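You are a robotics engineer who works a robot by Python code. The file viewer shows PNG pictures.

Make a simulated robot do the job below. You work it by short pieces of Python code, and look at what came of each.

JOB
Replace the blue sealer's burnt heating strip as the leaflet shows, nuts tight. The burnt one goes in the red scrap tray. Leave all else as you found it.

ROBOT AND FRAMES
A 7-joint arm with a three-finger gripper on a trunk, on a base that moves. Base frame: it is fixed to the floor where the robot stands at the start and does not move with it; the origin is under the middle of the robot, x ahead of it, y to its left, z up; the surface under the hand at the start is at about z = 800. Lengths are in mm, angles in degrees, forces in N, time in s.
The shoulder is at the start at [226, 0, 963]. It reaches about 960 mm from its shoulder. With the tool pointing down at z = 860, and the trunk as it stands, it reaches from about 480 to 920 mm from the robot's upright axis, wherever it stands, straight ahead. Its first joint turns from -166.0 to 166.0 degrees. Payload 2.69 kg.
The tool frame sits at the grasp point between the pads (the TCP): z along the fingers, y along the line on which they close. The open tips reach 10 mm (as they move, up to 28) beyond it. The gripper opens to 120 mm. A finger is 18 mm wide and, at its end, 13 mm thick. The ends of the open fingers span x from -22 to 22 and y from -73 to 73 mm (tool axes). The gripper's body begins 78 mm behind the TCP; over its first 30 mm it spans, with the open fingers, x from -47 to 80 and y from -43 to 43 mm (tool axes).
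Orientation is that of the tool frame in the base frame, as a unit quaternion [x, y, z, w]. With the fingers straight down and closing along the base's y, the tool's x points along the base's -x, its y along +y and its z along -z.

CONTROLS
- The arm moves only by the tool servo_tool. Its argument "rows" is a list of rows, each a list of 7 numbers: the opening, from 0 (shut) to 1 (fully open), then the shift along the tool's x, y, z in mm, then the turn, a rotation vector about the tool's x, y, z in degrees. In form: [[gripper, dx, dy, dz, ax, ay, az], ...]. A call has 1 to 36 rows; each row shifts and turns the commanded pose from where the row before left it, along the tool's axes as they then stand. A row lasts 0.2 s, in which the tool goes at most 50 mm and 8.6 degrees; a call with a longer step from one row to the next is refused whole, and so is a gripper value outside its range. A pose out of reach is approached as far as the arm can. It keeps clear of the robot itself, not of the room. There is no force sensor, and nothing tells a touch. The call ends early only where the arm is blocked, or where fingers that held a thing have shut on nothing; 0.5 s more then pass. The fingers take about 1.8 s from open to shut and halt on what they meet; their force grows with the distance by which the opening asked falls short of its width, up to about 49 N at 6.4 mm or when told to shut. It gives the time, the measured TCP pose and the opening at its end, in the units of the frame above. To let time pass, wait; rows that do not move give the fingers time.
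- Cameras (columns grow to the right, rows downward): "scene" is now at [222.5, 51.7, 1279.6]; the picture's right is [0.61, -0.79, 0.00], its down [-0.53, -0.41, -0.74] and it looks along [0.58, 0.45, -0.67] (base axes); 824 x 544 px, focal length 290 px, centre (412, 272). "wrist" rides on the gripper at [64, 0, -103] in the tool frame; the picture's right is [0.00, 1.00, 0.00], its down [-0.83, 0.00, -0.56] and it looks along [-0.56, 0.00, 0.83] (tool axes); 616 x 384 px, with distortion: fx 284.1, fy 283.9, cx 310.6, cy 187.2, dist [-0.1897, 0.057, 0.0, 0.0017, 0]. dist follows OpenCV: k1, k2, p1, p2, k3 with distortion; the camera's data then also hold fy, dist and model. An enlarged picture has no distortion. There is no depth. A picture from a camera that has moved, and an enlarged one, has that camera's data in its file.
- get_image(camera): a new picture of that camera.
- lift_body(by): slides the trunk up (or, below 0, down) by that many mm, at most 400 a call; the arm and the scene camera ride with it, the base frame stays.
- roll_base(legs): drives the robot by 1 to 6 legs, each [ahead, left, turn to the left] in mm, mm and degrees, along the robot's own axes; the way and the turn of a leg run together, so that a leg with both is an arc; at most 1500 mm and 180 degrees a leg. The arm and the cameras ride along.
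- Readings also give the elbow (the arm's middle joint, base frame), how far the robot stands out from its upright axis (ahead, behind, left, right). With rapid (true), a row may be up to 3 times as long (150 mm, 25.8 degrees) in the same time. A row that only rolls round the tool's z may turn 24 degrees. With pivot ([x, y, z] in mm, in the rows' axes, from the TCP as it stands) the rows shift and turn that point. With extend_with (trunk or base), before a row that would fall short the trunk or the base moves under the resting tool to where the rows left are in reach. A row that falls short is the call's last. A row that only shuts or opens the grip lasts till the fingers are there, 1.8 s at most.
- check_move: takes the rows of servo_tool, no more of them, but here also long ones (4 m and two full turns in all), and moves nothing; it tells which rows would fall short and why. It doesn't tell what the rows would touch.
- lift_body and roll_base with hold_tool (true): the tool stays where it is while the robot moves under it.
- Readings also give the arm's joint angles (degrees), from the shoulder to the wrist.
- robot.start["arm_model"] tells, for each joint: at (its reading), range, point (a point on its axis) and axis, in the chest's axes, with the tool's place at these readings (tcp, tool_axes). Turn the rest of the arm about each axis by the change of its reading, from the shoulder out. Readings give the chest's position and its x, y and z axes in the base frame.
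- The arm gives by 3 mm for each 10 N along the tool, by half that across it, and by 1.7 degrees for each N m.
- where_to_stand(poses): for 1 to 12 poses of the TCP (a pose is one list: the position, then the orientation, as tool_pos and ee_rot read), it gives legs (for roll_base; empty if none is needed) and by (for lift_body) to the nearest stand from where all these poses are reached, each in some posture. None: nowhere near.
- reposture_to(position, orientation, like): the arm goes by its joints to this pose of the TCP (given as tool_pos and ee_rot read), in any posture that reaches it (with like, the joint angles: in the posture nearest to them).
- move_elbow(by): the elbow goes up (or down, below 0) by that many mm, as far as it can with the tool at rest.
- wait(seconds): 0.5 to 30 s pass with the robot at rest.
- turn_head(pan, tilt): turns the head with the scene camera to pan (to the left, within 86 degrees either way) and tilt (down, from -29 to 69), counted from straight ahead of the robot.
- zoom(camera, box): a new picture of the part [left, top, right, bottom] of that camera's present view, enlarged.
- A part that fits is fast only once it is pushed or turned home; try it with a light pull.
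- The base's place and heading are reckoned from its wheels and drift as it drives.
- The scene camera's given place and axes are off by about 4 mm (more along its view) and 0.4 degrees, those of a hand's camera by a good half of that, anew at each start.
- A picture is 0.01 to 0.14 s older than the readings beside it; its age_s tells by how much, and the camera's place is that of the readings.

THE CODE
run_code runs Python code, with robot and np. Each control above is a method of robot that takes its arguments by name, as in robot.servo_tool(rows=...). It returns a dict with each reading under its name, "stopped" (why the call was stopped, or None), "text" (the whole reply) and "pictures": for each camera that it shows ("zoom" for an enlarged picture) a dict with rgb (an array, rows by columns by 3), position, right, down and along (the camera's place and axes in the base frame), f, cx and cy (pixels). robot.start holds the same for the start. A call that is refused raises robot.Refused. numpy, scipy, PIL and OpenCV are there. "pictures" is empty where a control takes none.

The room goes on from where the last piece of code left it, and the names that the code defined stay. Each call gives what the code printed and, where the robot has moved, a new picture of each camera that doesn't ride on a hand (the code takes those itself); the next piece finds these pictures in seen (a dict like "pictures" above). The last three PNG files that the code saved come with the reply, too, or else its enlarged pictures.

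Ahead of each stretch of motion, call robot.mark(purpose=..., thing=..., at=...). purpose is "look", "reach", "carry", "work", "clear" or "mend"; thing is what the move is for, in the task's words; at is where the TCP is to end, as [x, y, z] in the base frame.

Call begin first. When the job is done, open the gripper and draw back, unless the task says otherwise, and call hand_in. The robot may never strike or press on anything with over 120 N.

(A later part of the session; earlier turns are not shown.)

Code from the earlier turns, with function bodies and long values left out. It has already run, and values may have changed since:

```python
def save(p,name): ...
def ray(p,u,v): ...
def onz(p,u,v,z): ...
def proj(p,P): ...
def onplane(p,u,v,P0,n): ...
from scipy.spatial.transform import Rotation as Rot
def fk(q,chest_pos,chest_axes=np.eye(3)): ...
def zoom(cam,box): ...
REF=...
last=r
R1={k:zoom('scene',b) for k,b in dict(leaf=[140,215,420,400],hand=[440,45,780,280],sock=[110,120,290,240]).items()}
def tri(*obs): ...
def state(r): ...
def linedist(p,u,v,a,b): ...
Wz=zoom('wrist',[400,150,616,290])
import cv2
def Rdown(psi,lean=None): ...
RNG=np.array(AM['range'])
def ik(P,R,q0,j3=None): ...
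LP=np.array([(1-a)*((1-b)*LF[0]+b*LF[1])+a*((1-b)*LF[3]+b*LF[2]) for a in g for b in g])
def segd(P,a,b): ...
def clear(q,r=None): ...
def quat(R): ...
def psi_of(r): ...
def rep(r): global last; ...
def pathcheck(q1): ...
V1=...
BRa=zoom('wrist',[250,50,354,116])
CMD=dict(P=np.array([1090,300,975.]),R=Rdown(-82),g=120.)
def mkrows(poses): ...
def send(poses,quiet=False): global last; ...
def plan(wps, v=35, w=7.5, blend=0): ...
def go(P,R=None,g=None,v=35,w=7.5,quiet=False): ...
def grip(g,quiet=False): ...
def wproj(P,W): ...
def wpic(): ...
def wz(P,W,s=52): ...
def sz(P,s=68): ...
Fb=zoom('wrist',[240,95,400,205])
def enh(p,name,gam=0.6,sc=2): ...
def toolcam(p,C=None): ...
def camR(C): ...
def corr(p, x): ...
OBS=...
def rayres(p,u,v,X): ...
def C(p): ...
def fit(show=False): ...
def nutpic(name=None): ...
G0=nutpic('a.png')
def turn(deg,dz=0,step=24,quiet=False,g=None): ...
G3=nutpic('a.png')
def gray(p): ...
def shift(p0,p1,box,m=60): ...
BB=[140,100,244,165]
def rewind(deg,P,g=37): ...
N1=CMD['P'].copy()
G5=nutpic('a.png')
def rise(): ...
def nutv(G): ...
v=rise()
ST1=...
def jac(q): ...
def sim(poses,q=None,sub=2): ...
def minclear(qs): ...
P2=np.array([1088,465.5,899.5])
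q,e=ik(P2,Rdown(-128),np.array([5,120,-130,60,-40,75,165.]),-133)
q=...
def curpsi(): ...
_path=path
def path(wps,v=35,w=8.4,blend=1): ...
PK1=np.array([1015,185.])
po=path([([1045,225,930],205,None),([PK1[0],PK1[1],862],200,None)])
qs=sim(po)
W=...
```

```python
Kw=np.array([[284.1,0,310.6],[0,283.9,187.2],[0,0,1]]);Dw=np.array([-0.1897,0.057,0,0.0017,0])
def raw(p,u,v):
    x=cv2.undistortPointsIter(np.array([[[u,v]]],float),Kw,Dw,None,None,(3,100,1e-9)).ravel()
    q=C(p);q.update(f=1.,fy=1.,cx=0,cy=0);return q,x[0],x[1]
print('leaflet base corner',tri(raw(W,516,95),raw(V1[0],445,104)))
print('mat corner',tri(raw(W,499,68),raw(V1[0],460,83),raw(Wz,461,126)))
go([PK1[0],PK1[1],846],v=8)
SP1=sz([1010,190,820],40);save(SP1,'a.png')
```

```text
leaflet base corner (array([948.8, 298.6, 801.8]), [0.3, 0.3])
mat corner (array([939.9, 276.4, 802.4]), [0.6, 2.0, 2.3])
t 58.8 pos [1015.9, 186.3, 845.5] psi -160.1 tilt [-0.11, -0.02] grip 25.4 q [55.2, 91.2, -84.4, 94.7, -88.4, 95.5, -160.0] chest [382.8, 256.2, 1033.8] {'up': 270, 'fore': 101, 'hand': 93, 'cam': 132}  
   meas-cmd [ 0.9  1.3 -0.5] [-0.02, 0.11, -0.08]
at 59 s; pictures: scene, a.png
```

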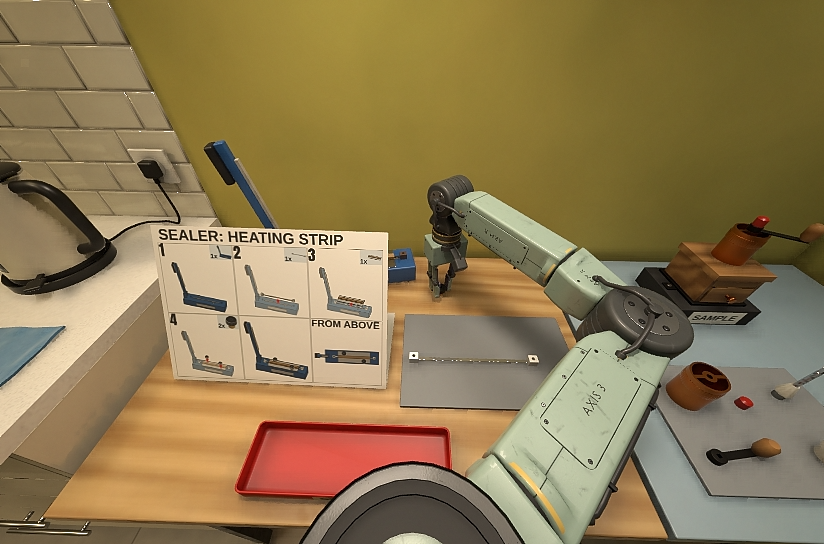

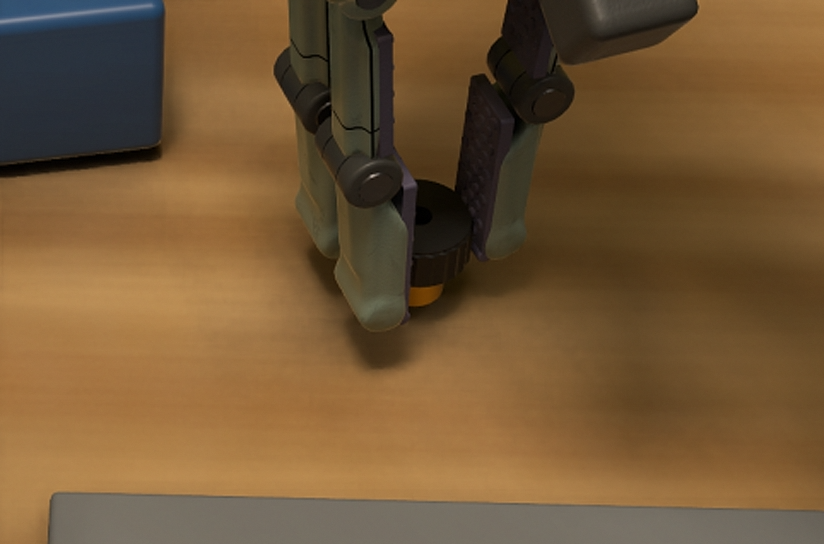

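```python
go([PK1[0],PK1[1],840.5])
SP2=sz([1010,190,820],40);s,sc=shift(SP1,SP2,(330,140,420,320));e=proj(SP1,[1000,200,839])-proj(SP1,[1000,200,840]);print(s,sc,'descended',s[1]/e[1])
save(SP2,'a.png')
```

```text
t 59.3 pos [1014.9, 185.3, 841.8] psi -160.1 tilt [0.0, 0.0] grip 25.4 q [55.3, 90.9, -84.8, 94.8, -88.7, 95.2, -160.0] chest [382.8, 256.1, 1033.8] {'up': 270, 'fore': 101, 'hand': 94, 'cam': 133}  
   meas-cmd [-0.1  0.3  1.3] [0.0, 0.0, -0.08]
[ 2.2 13.2] 0.96 descended 4.532675455701895
at 59 s; pictures: scene, a.png
```

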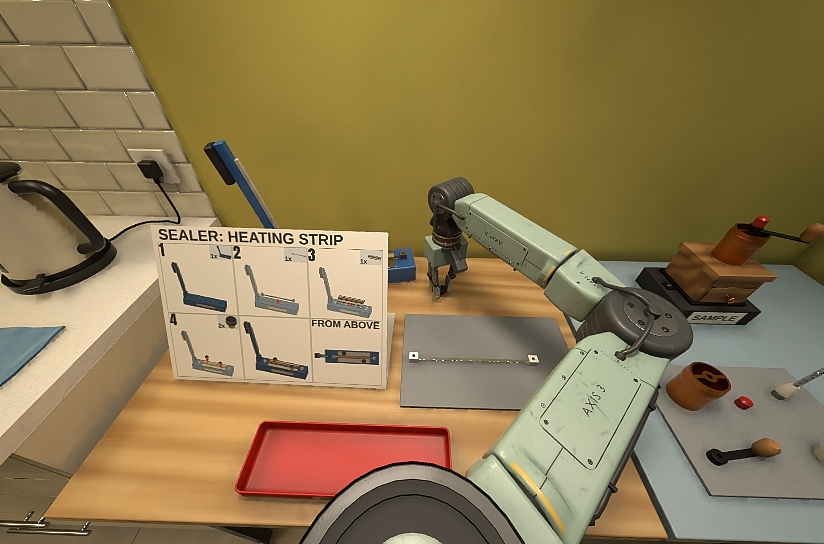

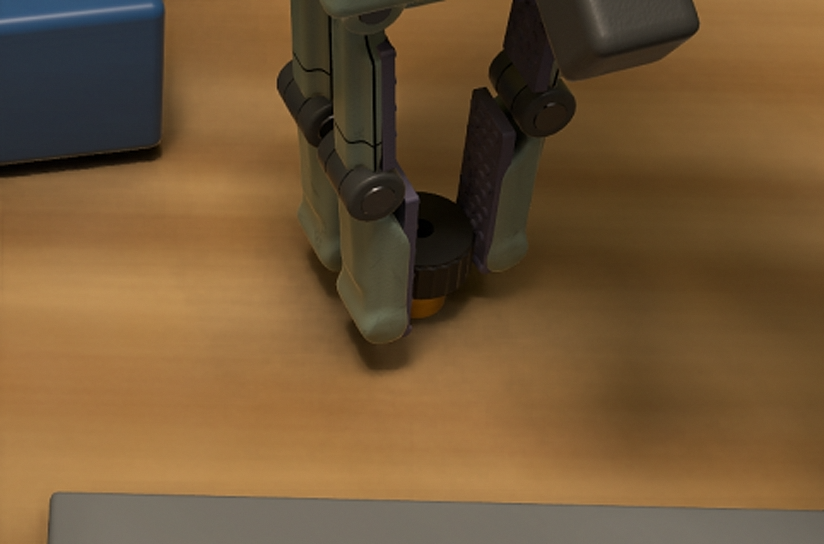

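```python
PARK1=dict(P=CMD['P'].copy(),R=CMD['R'].copy(),tp=last['tool_pos'])
robot.mark(purpose='clear',thing='near nut',at=[1045,200,945])
Ga=nutpic();grip(40);Gb=nutpic();print(nutv(Ga),nutv(Gb))
send(path([([PK1[0],PK1[1],880],None,None,25),([1050,205,945],None,None)]))
HP=np.array([np.array([1050,550,860.])*(1-s)+np.array([1040,605,1160.])*s for s in np.linspace(0,1,40)])
def clear(q,r=None):
    r=r or last
    pts,t,T=fk(q,np.array(r['chest position']),r['chest axes']);c1,c2=t+T@[64,0,-103],t+T@[64,0,-135]
    return dict(up=round(segd(LP,pts[1],pts[3])-55),fore=round(segd(LP,pts[3],pts[5])-45),hand=round(segd(LP,pts[5],t)-52),cam=round(segd(LP,c1,c2)-28),wall=round(1232-max(c1[0]+28,pts[5][0]+50,t[0]+55)),lever=round(min(segd(HP,c1,c2)-28,segd(HP,pts[5],t+T@[0,0,-78])-55)))
def repose(P,R,q):
    r=rep(robot.reposture_to(position=list(map(float,P)),orientation=quat(R),like=list(map(float,q))));CMD.update(P=np.array(P,float),R=R);return r
P=np.array([1088,465.5,945.]);R=Rdown(-128)
qv,e=ik(P,R,np.array([5,120,-125,60,-40,75,165.]),-127);print(qv,e,pathcheck(qv))
save(sz([1010,190,820],40),'a.png')
```

```text
t 60.1 pos [1016.3, 185.1, 839.8] psi -160.1 tilt [0.02, -0.11] grip 40.1 q [55.3, 90.8, -84.9, 94.9, -88.8, 95.1, -160.0] chest [382.9, 256.2, 1033.7] {'up': 270, 'fore': 101, 'hand': 93, 'cam': 133}  
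   meas-cmd [ 1.3  0.1 -0.7] [-0.11, -0.02, -0.08]
(np.float64(314.0), np.float64(219.3)) (np.float64(313.5), np.float64(222.3))
t 61.6 pos [1052.7, 205.8, 944.5] psi -160.1 tilt [-0.11, -0.02] grip 40.1 q [47.1, 99.3, -78.9, 82.1, -82.0, 102.3, -162.8] chest [382.9, 256.1, 1033.7] {'up': 255, 'fore': 133, 'hand': 104, 'cam': 111}  
   meas-cmd [ 2.7  0.8 -0.5] [-0.02, 0.11, -0.08]
[   5.8  123.6 -127.    60.8  -42.4   80.3  167.6] 5.650662304673498e-06 ({'up': 146, 'fore': 57, 'hand': 91, 'cam': 53, 'wall': 61, 'lever': 65}, 1088, 909)
at 62 s; pictures: scene, a.png
```

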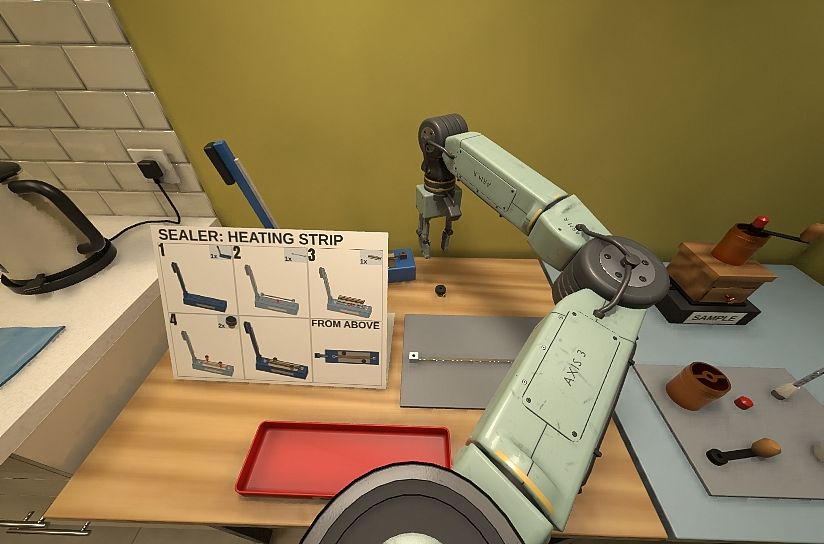

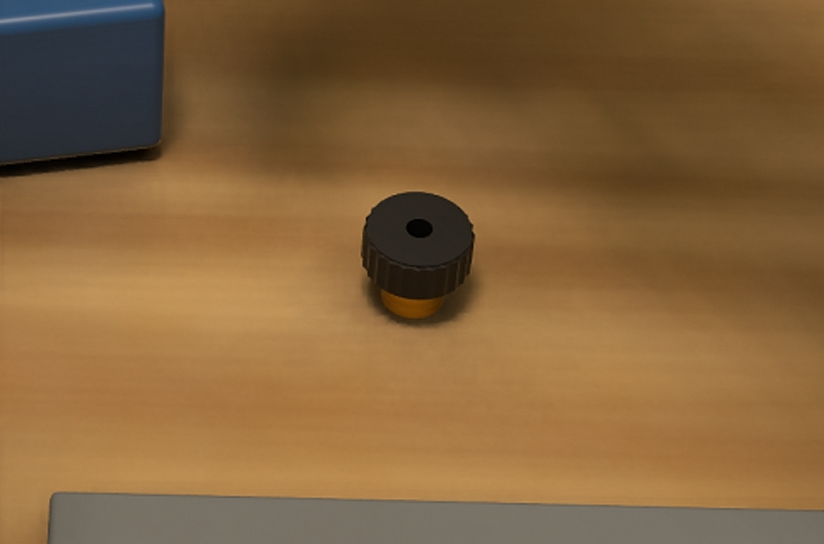

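```python
P=np.array([1092,466,972.]);R=Rdown(-128)
qv,e=ik(P,R,np.array([5,120,-125,60,-40,75,165.]),-124);print(qv,e,pathcheck(qv))
qs=sim([(P+(P2-P)*i/4,R,0) for i in range(5)]+[(P2,Rdown(-128+340*i/15),0) for i in range(16)],qv);print(qs[4],qs[-1],minclear(qs))
if pathcheck(qv)[2]>918 and e<0.1:
    robot.mark(purpose='reach',thing='far nut',at=[1088,465.5,900])
    repose(P,R,qv)
    W=wpic();save(W,'a.png');N2b=wz([1088,465.5,883],W,52);save(N2b,'b.png');BLb=wz([1054,522.5,870],W,52);save(BLb,'c.png')
```

```text
[   5.5  123.3 -124.    56.8  -44.1   84.8  167. ] 1.8947842537952756e-05 ({'up': 145, 'fore': 66, 'hand': 93, 'cam': 55, 'wall': 56, 'lever': 71}, 1092, 921)
[   7.1  120.1 -125.8   64.   -46.2   76.4  169.8] [  13.7  102.5  -93.    64.   -77.4   92.8 -161.4] {'up': 84, 'fore': 13, 'hand': 103, 'cam': 69, 'wall': 53, 'lever': 28}
t 68.3 pos [1092.1, 465.8, 972.5] psi -128.0 tilt [0.05, 0.15] grip 40.1 q [5.7, 122.8, -123.0, 56.6, -45.0, 85.2, 167.3] chest [383.7, 256.7, 1034.4] {'up': 149, 'fore': 105, 'hand': 109, 'cam': 96, 'wall': 84, 'lever': 71}
at 68 s; pictures: scene, a.png, b.png, c.png
```

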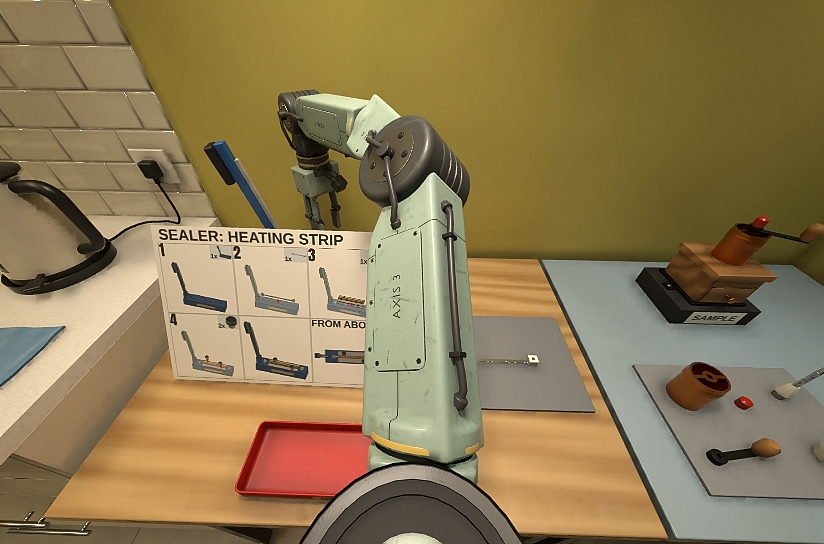

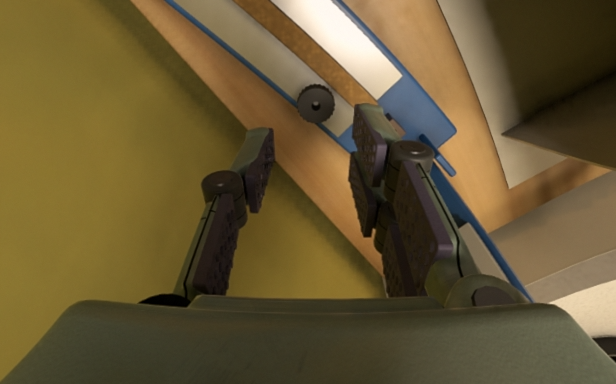

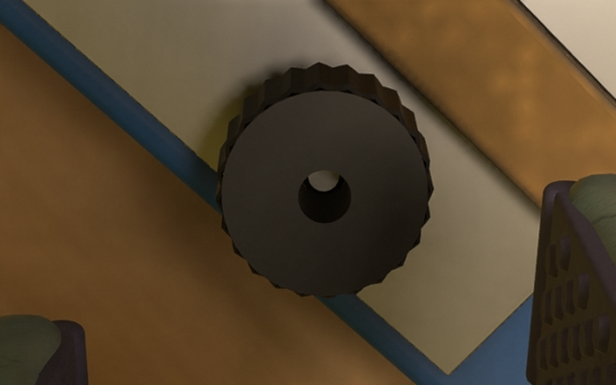

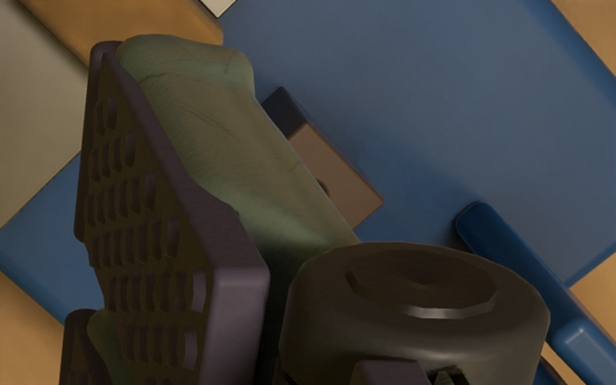

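```python
OBS['nut2'].append((N2b,325,196));print(tri(*[(C(p),u,v) for p,u,v in OBS['nut2']]),onz(C(N2b),325,196,883.5))
bR=np.array([1098.6,283.5,870.7]);bL=np.array([1054.1,522.5,870.7]);ax_=(bL-bR)/np.linalg.norm(bL-bR);nr=np.array([ax_[1],-ax_[0],0])
p1=onplane(*raw(W,464,228),bR,nr);p2=onplane(*raw(W,510,296),bR,nr);p3=onplane(R1['sock'],588,176,bR,nr);print(p1,p2,p3)
HP=np.array([p1*(1-s)+p3*s for s in np.linspace(-.1,1.1,40)])
n2=onz(C(N2b),325,196,883.5)
P2=np.array([n2[0],n2[1],900.]);
qs=sim([(P+(P2-P)*i/4,R,0) for i in range(5)]+[(P2,Rdown(-128+340*i/30),0) for i in range(31)]);print(qs[4],qs[-1],minclear(qs))
```

```text
(array([1088.1,  466.7,  881.6]), [0.3, 0.8, 0.6]) [1087.4  466.7  883.5]
[1046.1  565.3  952.6] [1042.8  583.4  996.1] [1042.3  586.  1144.1]
[   7.5  119.8 -124.8   64.4  -47.1   76.6  170.4] [  13.8  102.3  -92.7   64.4  -77.7   92.9 -161.1] {'up': 84, 'fore': 13, 'hand': 103, 'cam': 67, 'wall': 53, 'lever': 20}
at 68 s; pictures: none, as the robot has not moved
```

```python
def under(q,r=None):
    r=r or last
    pts,t,T=fk(q,np.array(r['chest position']),r['chest axes']);e=pts[4]-pts[5];e/=np.linalg.norm(e)
    d=T[:,2]-e*(T[:,2]@e);d/=np.linalg.norm(d);w=pts[5]
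    return round(min(segd(LP,w,w+e*360)-42,segd(LP,w+e*70+d*42,w+e*230+d*42)-8,segd(LP,w+e*110+d*50,w+e*200+d*50)-8,segd(LP,pts[3],pts[3]+e*.1)-70))
for q in qs[4::3]:print(q,clear(q)['fore'],under(q))
# where do the clips lie, if under the forearm's mid plane?
r_={'joint angles':[80.2,105.1,-63.8,104.7,-67.4,110.2,-147.9],'chest position':[382.8,256.1,1034.6],'chest axes':[[1,.0058,0],[-.0058,1,0],[0,0,1]]}
pts,t,T=state(r_);e=pts[4]-pts[5];e/=np.linalg.norm(e);d=T[:,2]-e*(T[:,2]@e);d/=np.linalg.norm(d)
for uv in [(368,293),(543,459),(600,490),(660,530)]:
    X=onplane(R1['hand'],*uv,pts[5],np.cross(e,d))-pts[5];print(X@e,X@d)
```

```text
[   7.5  119.8 -124.8   64.4  -47.1   76.6  170.4] 61 63
[   8.6  118.3 -121.4   64.4  -50.2   77.9  149. ] 58 59
[  10.   116.1 -116.8   64.4  -54.5   79.9  116.5] 53 54
[  11.1  113.9 -112.5   64.4  -58.5   81.9   83.9] 48 48
[  11.9  111.9 -108.7   64.4  -62.1   83.8   50.9] 42 43
[  12.6  109.9 -105.3   64.4  -65.4   85.6   17.8] 37 39
[  13.   108.2 -102.3   64.4  -68.3   87.3  -15.5] 32 36
[ 13.3 106.6 -99.6  64.4 -71.   88.8 -48.9] 27 32
[ 13.6 105.1 -97.2  64.4 -73.3  90.2 -82.4] 22 28
[  13.7  103.8  -95.1   64.4  -75.3   91.4 -116.1] 18 25
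[  13.8  102.7  -93.3   64.4  -77.2   92.6 -149.8] 14 22
70.7857369133238 48.82136561888714
181.63334577328826 50.081558436560805
204.36408649691907 43.55820310108158
228.70709835357496 39.361717813685694
at 68 s; pictures: none, as the robot has not moved
```

```python
send(path([([1087.0,466.8,925],-126,38,25),([1087.0,466.8,900],None,37,15)]))
G=nutpic('a.png');print(nutv(G))
def nut_tool(G,z=16.5):
    return onplane(C(toolcam(G)),*nutv(G),[0,0,z],[0,0,1])
print(nut_tool(G),nut_tool(G0),nut_tool(G3),nut_tool(G5))
```

```text
t 69.5 pos [1088.4, 467.2, 898.9] psi -126.3 tilt [-0.1, -0.05] grip 36.5 q [9.5, 116.1, -117.4, 63.9, -54.2, 79.9, 171.1] chest [383.8, 256.6, 1034.5] {'up': 120, 'fore': 53, 'hand': 104, 'cam': 95, 'wall': 89, 'lever': 53}  
   meas-cmd [ 1.4  0.4 -1.1] [-0.05, 0.1, -0.25]
(np.float64(299.0), np.float64(219.3))
[-0.2 -1.1 16.5] [ 0.1  0.5 16.5] [ 0.6  0.7 16.5] [ 1.5 -0.6 16.5]
at 70 s; pictures: scene, a.png
```

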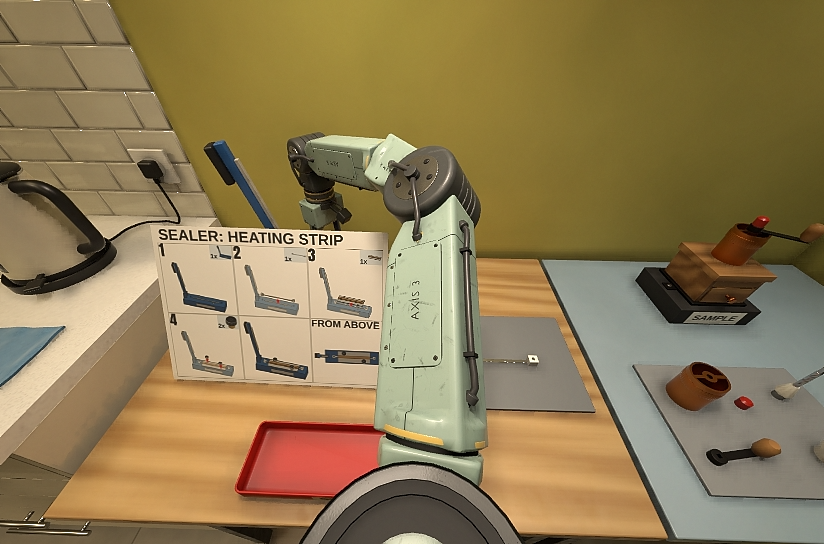

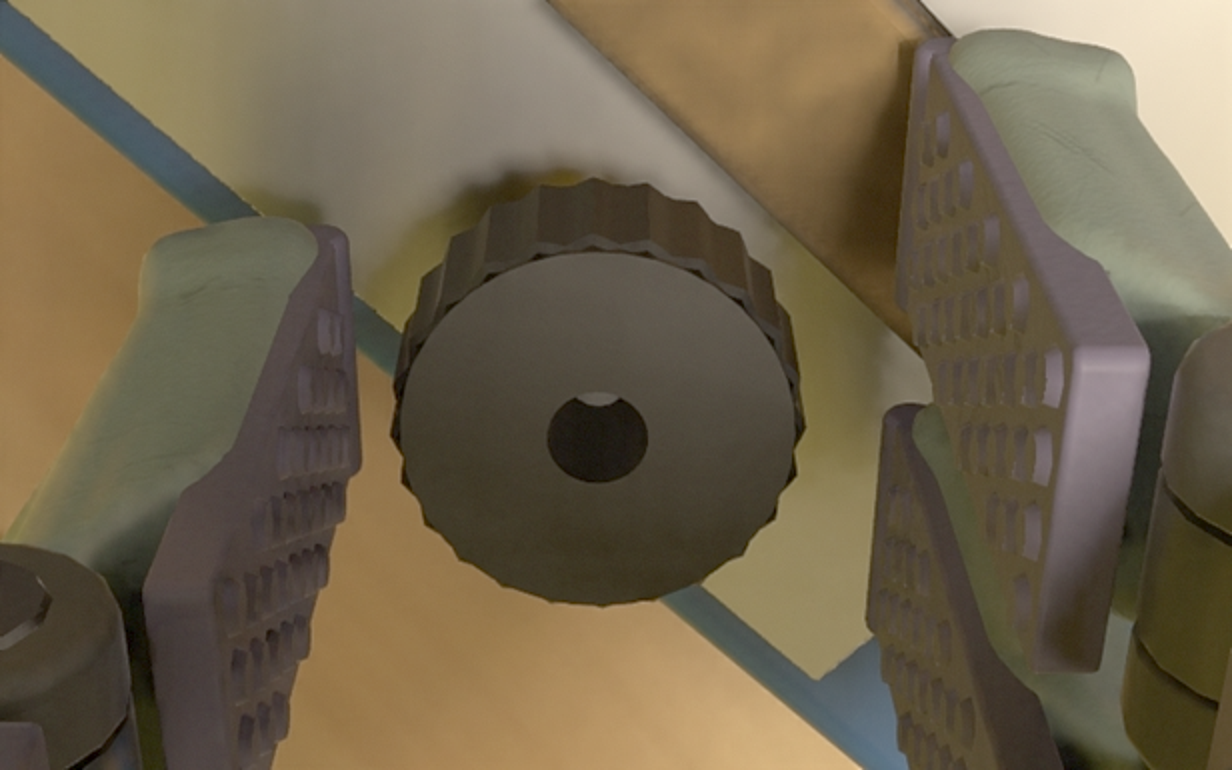

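```python
robot.mark(purpose='work',thing='far nut (unscrew)',at=[1088,466,906])
LEAF0=zoom('scene',[140,215,260,295])
go(CMD['P']+CMD['R']@np.array([-0.3,-1.4,0]),g=32,quiet=True);N2=CMD['P'].copy();print(N2)
grip(17,True);H0=nutpic();print(nutv(H0))
turn(168,dz=0.6);print(under(np.array(last['joint angles'])))
qs=sim([(CMD['P'],Rdown(42+132*i/6),0) for i in range(7)]);print(qs[-1],minclear(qs),under(qs[-1]))
H1=nutpic('a.png');save(zoom('scene',[190,110,430,270]),'b.png')
```

```text
[1088.3  466.2  900. ]
(np.float64(311.0), np.float64(219.3))
t 73.8 pos [1090.3, 468.2, 898.6] psi 42.1 tilt [0.53, 0.21] grip 25.2 q [13.4, 105.2, -97.3, 64.0, -73.4, 89.6, 7.9] chest [384.2, 256.5, 1036.0] {'up': 90, 'fore': 24, 'hand': 105, 'cam': 177, 'wall': 66, 'lever': 55}  
   meas-cmd [ 2.  2. -2.] [0.21, -0.54, 0.09]
30
[  13.9  100.9  -90.5   64.3  -80.    94.2 -122.8] {'up': 81, 'fore': 9, 'hand': 104, 'cam': 68, 'wall': 68, 'lever': 21} 19
at 74 s; pictures: scene, a.png, b.png
```

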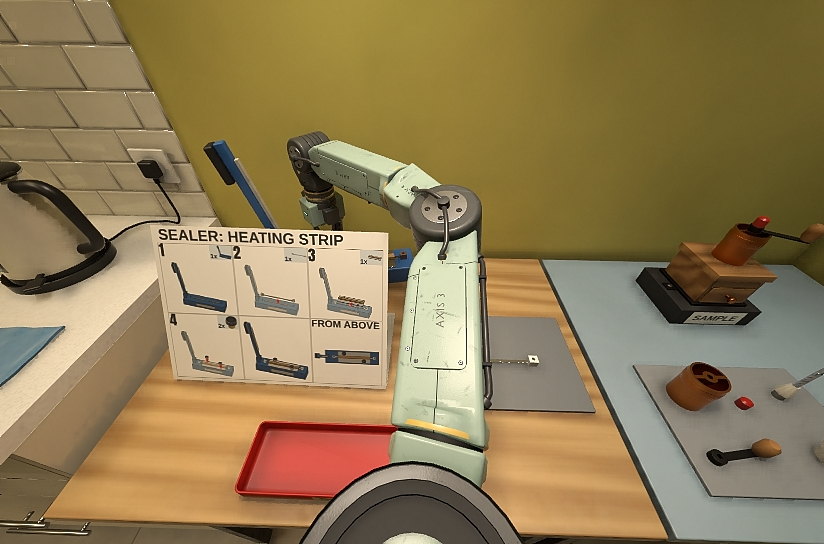

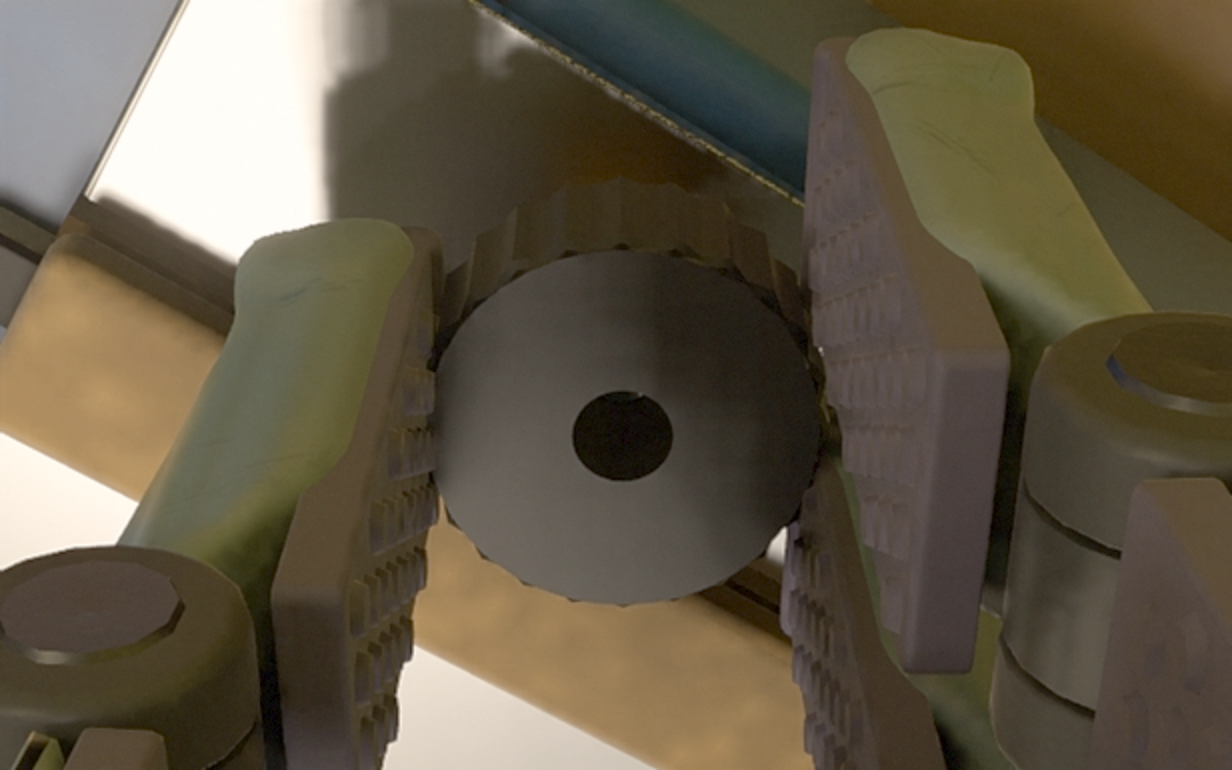

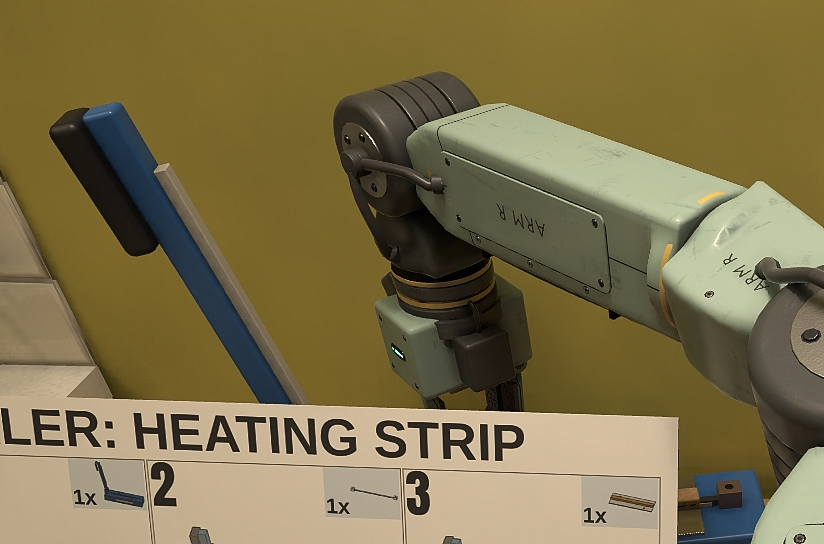

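```python
FZ=zoom('scene',[190,110,430,270]);pts,t,T=state(last);print(pts[3:6])
for uv in [(612,320),(660,333),(690,365),(720,398),(750,425),(760,183),(820,240),(600,140)]:
    print(uv,linedist(FZ,*uv,pts[5],pts[4]))
print('corner',tri((FZ,678,417),(REF['leaf'],673,135)))
print(fk(qs[-1],np.array(last['chest position']),last['chest axes'])[0][3:6])
save(zoom('scene',[360,140,510,260]),'a.png')
W=wpic();save(W,'b.png')
```

```text
[[ 831.8  212.5 1125.6]
 [ 931.7  279.  1136.3]
 [1089.   466.5 1137.2]]
(612, 320) (np.float64(41.0), np.float64(195.3), array([-0.5,  0.4, -0.8]))
(660, 333) (np.float64(36.8), np.float64(226.4), array([-0.5,  0.4, -0.8]))
(690, 365) (np.float64(44.5), np.float64(251.4), array([-0.5,  0.4, -0.8]))
(720, 398) (np.float64(52.2), np.float64(275.7), array([-0.5,  0.4, -0.7]))
(750, 425) (np.float64(57.2), np.float64(297.4), array([-0.5,  0.4, -0.7]))
(760, 183) (np.float64(-44.1), np.float64(252.6), array([-0.4,  0.3, -0.9]))
(820, 240) (np.float64(-29.7), np.float64(292.2), array([-0.4,  0.3, -0.9]))
(600, 140) (np.float64(-38.9), np.float64(148.0), array([-0.4,  0.3, -0.9]))
corner (array([ 925.8,  301. , 1060. ]), [1.5, 1.5])
[[ 836.3  208.8 1103.4]
 [ 935.1  276.2 1118. ]
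 [1088.3  466.3 1136. ]]
at 74 s; pictures: a.png, b.png
```

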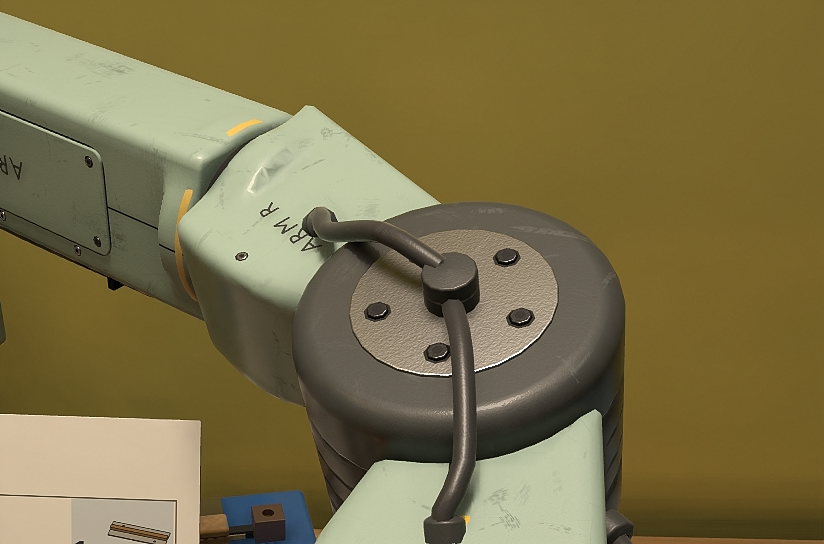

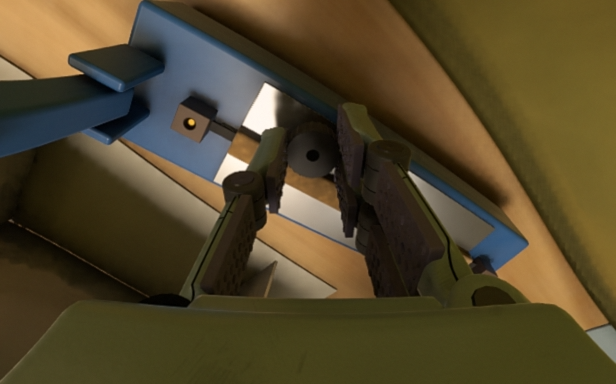

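```python
BLc=wz([1054,522.5,870],W,52);save(BLc,'c.png')
turn(132,dz=0.6);print(under(np.array(last['joint angles'])))
def leafchk():
    s=shift(LEAF0,zoom('scene',[140,215,260,295]),(100,90,600,400));print('leaflet',s);return np.abs(s[0]).max()
leafchk()
W=wpic();save(W,'a.png');BLd=wz([1054,522.5,870],W,52);save(BLd,'b.png')
```

```text
t 75.4 pos [1087.5, 468.0, 900.0] psi 174.0 tilt [-0.21, 0.36] grip 25.2 q [13.6, 100.7, -90.2, 63.8, -80.0, 94.5, -123.1] chest [384.1, 256.5, 1036.1] {'up': 79, 'fore': 8, 'hand': 105, 'cam': 68, 'wall': 88, 'lever': 54}  
   meas-cmd [-0.8  1.8 -1.2] [0.36, 0.21, 0.04]
19
leaflet (array([-0.5, -0.1], dtype=float32), 0.99)
at 75 s; pictures: scene, c.png, a.png, b.png
```

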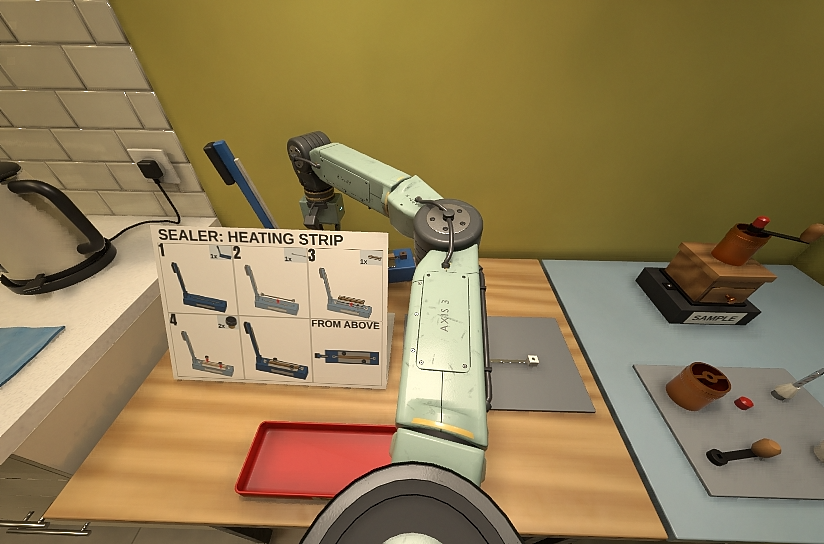

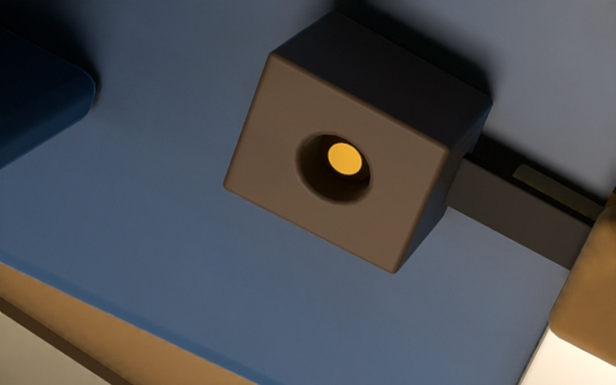

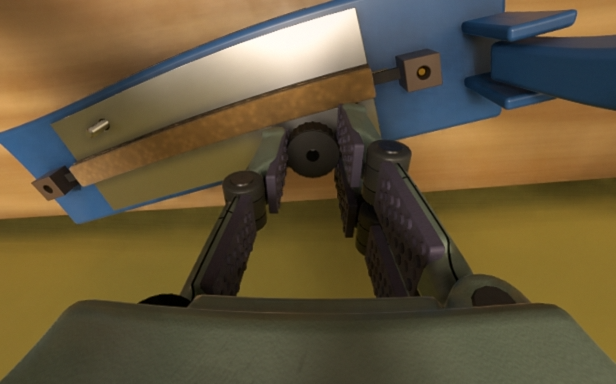

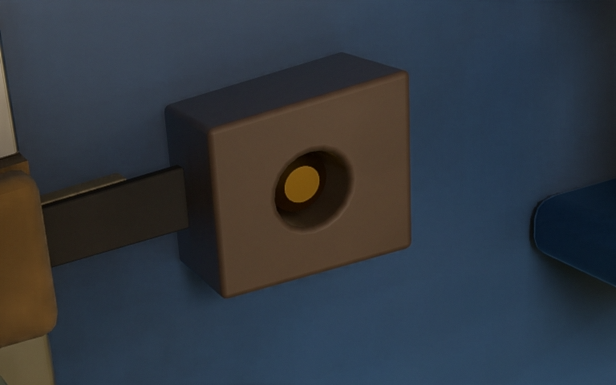

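```python
OBS['blkL']+=[(BLc,334.5,167),(BLd,314,189.5)]
BB2=[370,40,474,105];C0=zoom('wrist',BB2);Hs=nutpic();print(nutv(Hs))
N2=N2+[0,0.8,0]
def rise2():
    B=zoom('wrist',BB2);s,sc=shift(C0,B,(200,80,420,300));e=proj(C0,[1054,522.5,869])-proj(C0,[1054,522.5,870]);v=s@e/(e@e)
    G=nutpic();print(s,e,sc,'rise %.1f'%v,'nut',nutv(G),'abs %.1f'%(v+(nutv(G)[1]-nutv(Hs)[1])/3.5),B['position'],state(last)[1]);return v
for k in (1,2,3):
    rewind(-300,N2+[0,0,1.1*k])
    if last['joint angles'][2]>-113: print('elbow low');break
    grip(17,True);turn(300,dz=1.5);rise2()
    if leafchk()>2:break
```

```text
(np.float64(311.5), np.float64(218.3))
t 79.0 pos [1089.6, 466.9, 902.0] psi -126.1 tilt [0.05, 0.15] grip 37.1 q [10.9, 114.0, -112.6, 63.8, -58.4, 82.1, 172.3] chest [383.4, 256.7, 1034.5] {'up': 114, 'fore': 49, 'hand': 104, 'cam': 95, 'wall': 88, 'lever': 55}  
   meas-cmd [ 1.3 -0.1  0.9] [0.15, -0.05, -0.1]
elbow low
at 79 s; pictures: scene, 166_zoom.png, 167_zoom.png
```

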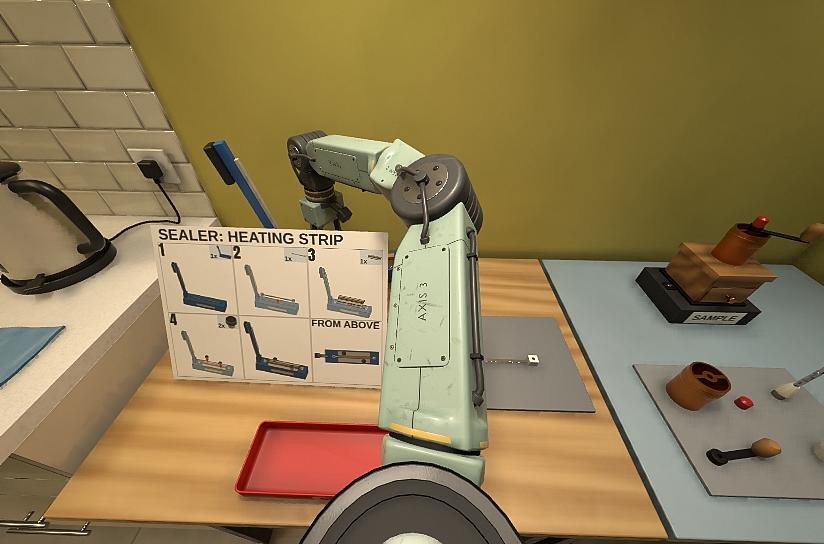

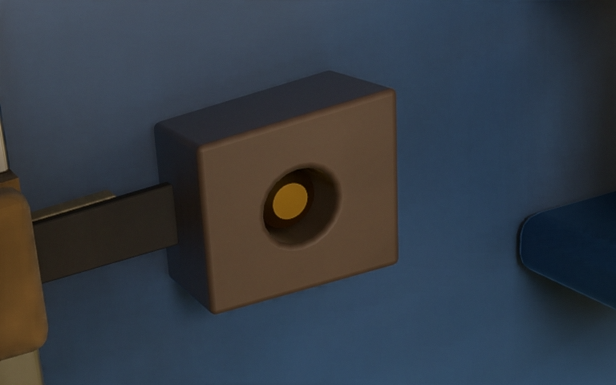

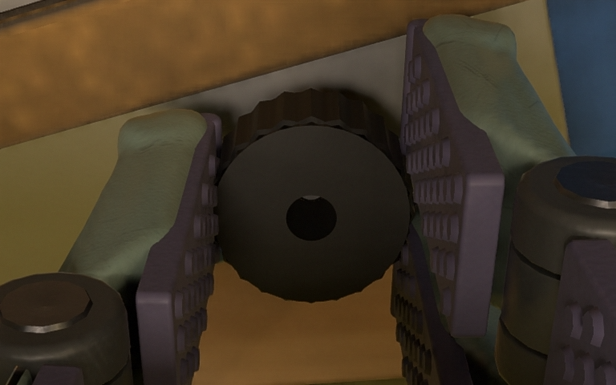

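```python
r=rep(robot.move_elbow(by=50));print(r['elbow'])
G=nutpic();print(nutv(G),nut_tool(G))
```

```text
t 80.1 pos [1089.4, 467.4, 902.3] psi -126.0 tilt [0.2, 0.1] grip 37.1 q [3.2, 123.9, -135.6, 63.7, -37.2, 73.4, 164.0] chest [383.9, 256.4, 1032.8] {'up': 147, 'fore': 68, 'hand': 105, 'cam': 95, 'wall': 88, 'lever': 55}  
[797.8, 266.0, 1212.7]
(np.float64(303.5), np.float64(208.3)) [ 1.4 -0.6 16.5]
at 80 s; pictures: scene, 171_zoom.png
```

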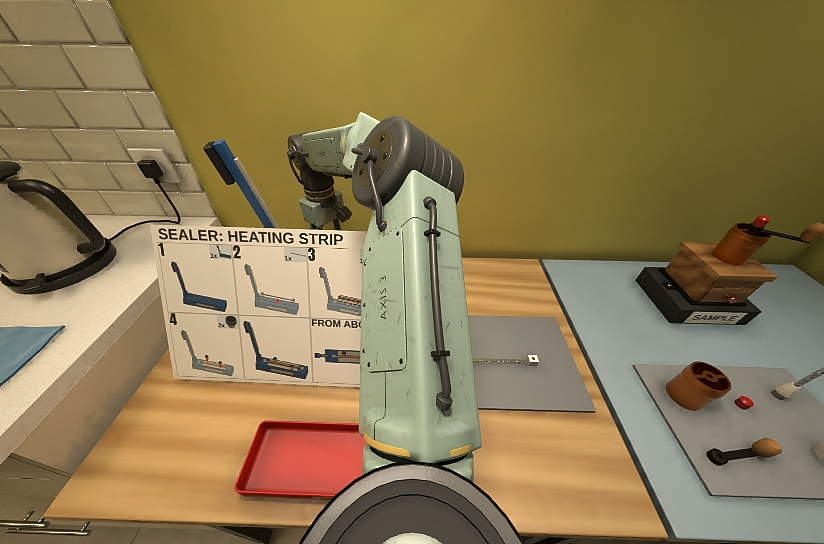

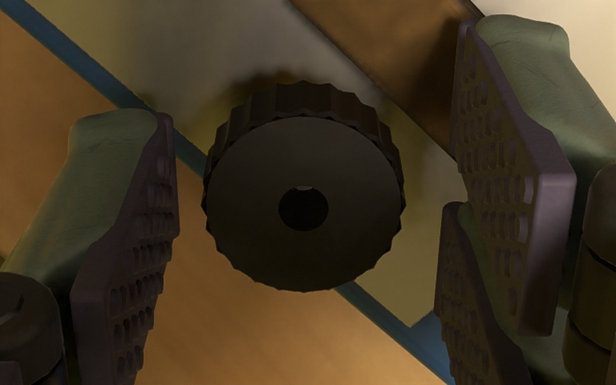

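```python
N2=N2+CMD['R']@np.array([0.6,-0.5,0])
send([(N2+[0,0,1.0],CMD['R'],30),(N2+[0,0,1.0],CMD['R'],17)])
turn(300,dz=1.5);rise2();leafchk();print(under(np.array(last['joint angles'])))
rewind(-300,N2+[0,0,2.0])
save(nutpic(),'a.png')
```

```text
t 82.3 pos [1088.3, 464.8, 902.0] psi -126.0 tilt [0.2, 0.1] grip 25.2 q [4.2, 123.1, -133.6, 63.9, -39.1, 73.8, 164.7] chest [382.6, 256.6, 1035.1] {'up': 147, 'fore': 68, 'hand': 104, 'cam': 94, 'wall': 89, 'lever': 56}  
   meas-cmd [-0.1 -1.4  1. ] [0.1, -0.2, 0.0]
t 85.4 pos [1087.3, 467.9, 901.9] psi 174.3 tilt [0.13, 0.22] grip 25.2 q [13.6, 101.7, -91.3, 63.8, -78.7, 93.8, -123.4] chest [382.5, 256.8, 1034.6] {'up': 82, 'fore': 12, 'hand': 103, 'cam': 66, 'wall': 90, 'lever': 54}  
   meas-cmd [-1.1  1.7 -0.6] [0.22, -0.13, 0.27]
[-8.4  3.3] [-3.7 -2.2] 0.97 rise 1.3 nut (np.float64(311.5), np.float64(216.3)) abs 0.7 [1024.   472.9 1005.7] [1087.3  467.9  903.3]
leaflet (array([ 0.1, -2.2], dtype=float32), 1.0)
20
t 89.0 pos [1087.8, 467.0, 902.4] psi -126.1 tilt [0.2, 0.1] grip 37.3 q [10.6, 114.8, -114.1, 63.9, -57.0, 81.3, 171.9] chest [382.6, 256.6, 1034.7] {'up': 118, 'fore': 51, 'hand': 103, 'cam': 94, 'wall': 89, 'lever': 55}  
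   meas-cmd [-0.6  0.8  0.4] [0.1, -0.2, -0.1]
at 89 s; pictures: scene, a.png
```

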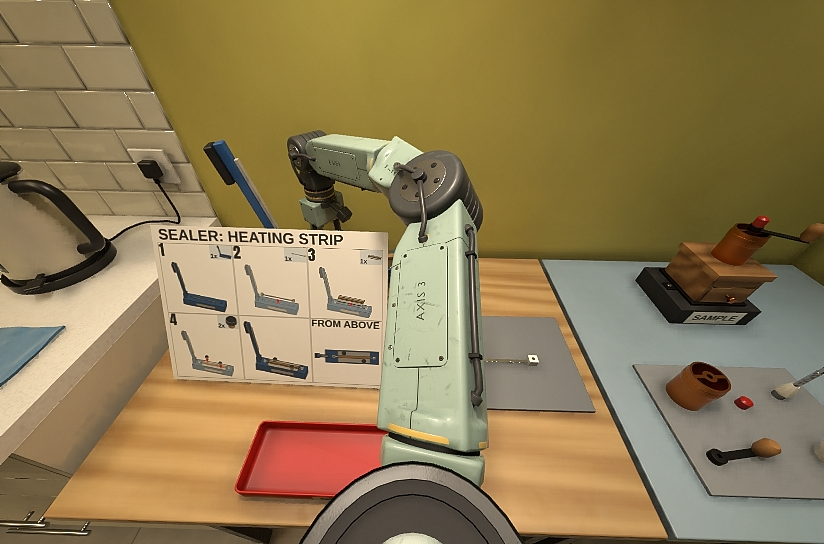

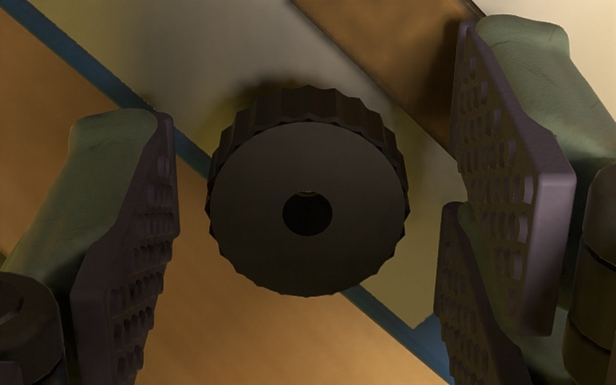

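```python
def leafchk():
    Z=zoom('scene',[140,215,260,295]);s=shift(LEAF0,Z,(100,90,600,400));s2=shift(LEAF0,Z,(150,8,560,58));print('leaflet',s[0],'counter',s2[0]);return np.abs(s[0]-s2[0]).max()
leafchk()
for k in (2,3):
    grip(17,True);turn(300,dz=1.8);rise2();u=under(np.array(last['joint angles']));print(u)
    lc=leafchk()
    rewind(-300,N2+[0,0,1.0*(k+1)])
    if lc>3 or u<14:break
save(nutpic(),'a.png')
```

```text
leaflet [ 0.  -1.3] counter [-0.1 -0.7]
t 93.1 pos [1088.3, 467.5, 902.9] psi 174.2 tilt [0.24, 0.22] grip 25.0 q [13.7, 101.1, -90.2, 64.1, -79.9, 94.4, -123.1] chest [383.0, 256.7, 1034.6] {'up': 81, 'fore': 10, 'hand': 103, 'cam': 66, 'wall': 90, 'lever': 54}  
   meas-cmd [-0.1  1.3 -0.9] [0.22, -0.24, 0.16]
[-7.9 -3.7] [-3.7 -2.2] 0.98 rise 2.0 nut (np.float64(312.0), np.float64(214.3)) abs 0.9 [1022.5  473.8 1006.4] [1087.4  467.8  903.3]
19
leaflet [-2.  -1.9] counter [-1.7 -1.6]
t 97.0 pos [1087.7, 465.9, 900.8] psi -126.3 tilt [0.1, 0.05] grip 37.4 q [10.9, 114.3, -113.0, 64.1, -58.1, 81.8, 172.5] chest [382.6, 256.6, 1035.0] {'up': 117, 'fore': 50, 'hand': 103, 'cam': 93, 'wall': 89, 'lever': 55}  
   meas-cmd [-0.7 -0.3 -2.2] [0.05, -0.1, -0.25]
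t 101.2 pos [1088.3, 468.1, 903.6] psi 174.2 tilt [-0.45, 0.25] grip 25.0 q [13.4, 100.8, -89.9, 63.3, -79.9, 94.9, -123.4] chest [382.7, 256.7, 1035.0] {'up': 79, 'fore': 9, 'hand': 104, 'cam': 67, 'wall': 89, 'lever': 54}  
   meas-cmd [-0.1  1.9 -1.2] [0.25, 0.45, 0.16]
[-11.3   1.7] [-3.7 -2.2] 0.96 rise 2.1 nut (np.float64(312.0), np.float64(219.3)) abs 2.4 [1024.   472.8 1007.6] [1087.7  467.9  903.7]
19
leaflet [ 0.4 -0.9] counter [ 0.2 -0.4]
t 105.1 pos [1088.3, 466.3, 903.0] psi -126.2 tilt [-0.05, -0.15] grip 37.2 q [10.9, 113.6, -111.9, 63.5, -59.1, 82.8, 172.6] chest [382.7, 256.6, 1034.9] {'up': 113, 'fore': 49, 'hand': 104, 'cam': 94, 'wall': 89, 'lever': 55}  
   meas-cmd [-0.1  0.1 -1. ] [-0.15, 0.05, -0.15]
at 105 s; pictures: scene, a.png
```

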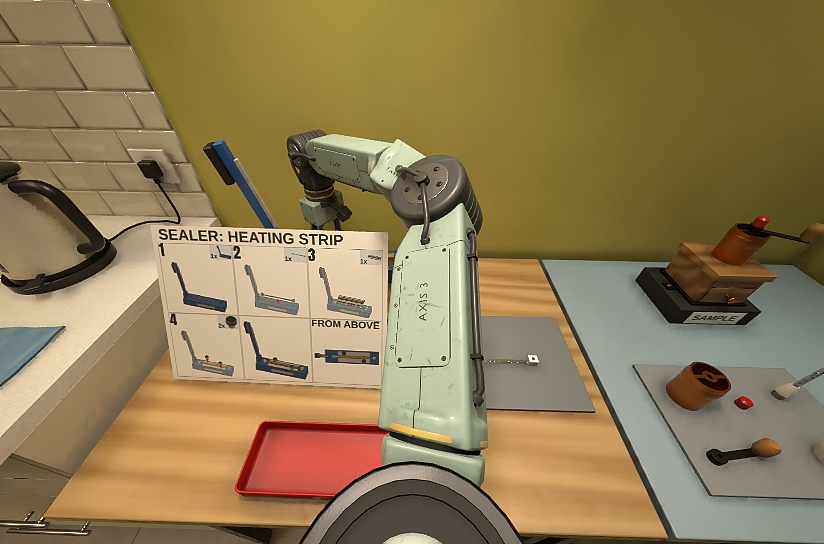

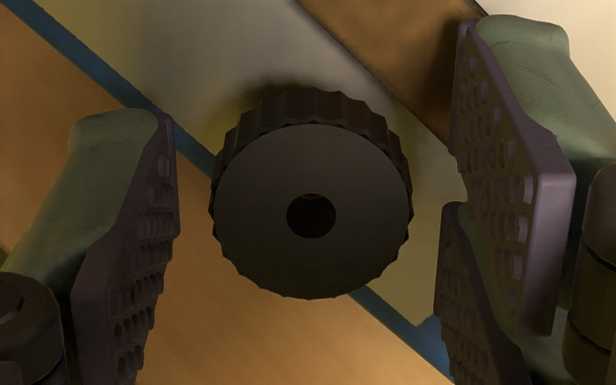

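```python
grip(17,True);turn(312,dz=5.0)
W=wpic();print(W['position'],state(last)[1],under(np.array(last['joint angles'])));leafchk()
G=nutpic('a.png');print(nutv(G))
SA=zoom('scene',[270,150,370,216]);BLe=wz([1054,522.5,870],W,52);save(BLe,'b.png')
```

```text
t 109.3 pos [1087.6, 466.7, 907.9] psi -173.8 tilt [-0.13, 0.22] grip 25.2 q [13.6, 100.7, -88.8, 63.5, -80.7, 95.7, -135.3] chest [382.7, 256.6, 1034.9] {'up': 80, 'fore': 11, 'hand': 103, 'cam': 66, 'wall': 89, 'lever': 56}  
   meas-cmd [-0.8  0.5 -1.1] [0.22, 0.13, 0.19]
[1025.2  459.5 1011.5] [1087.6  466.3  908.9] 20
leaflet [-0.2 -0.9] counter [-0.4 -0.5]
(np.float64(312.0), np.float64(220.3))
at 109 s; pictures: scene, a.png, b.png
```

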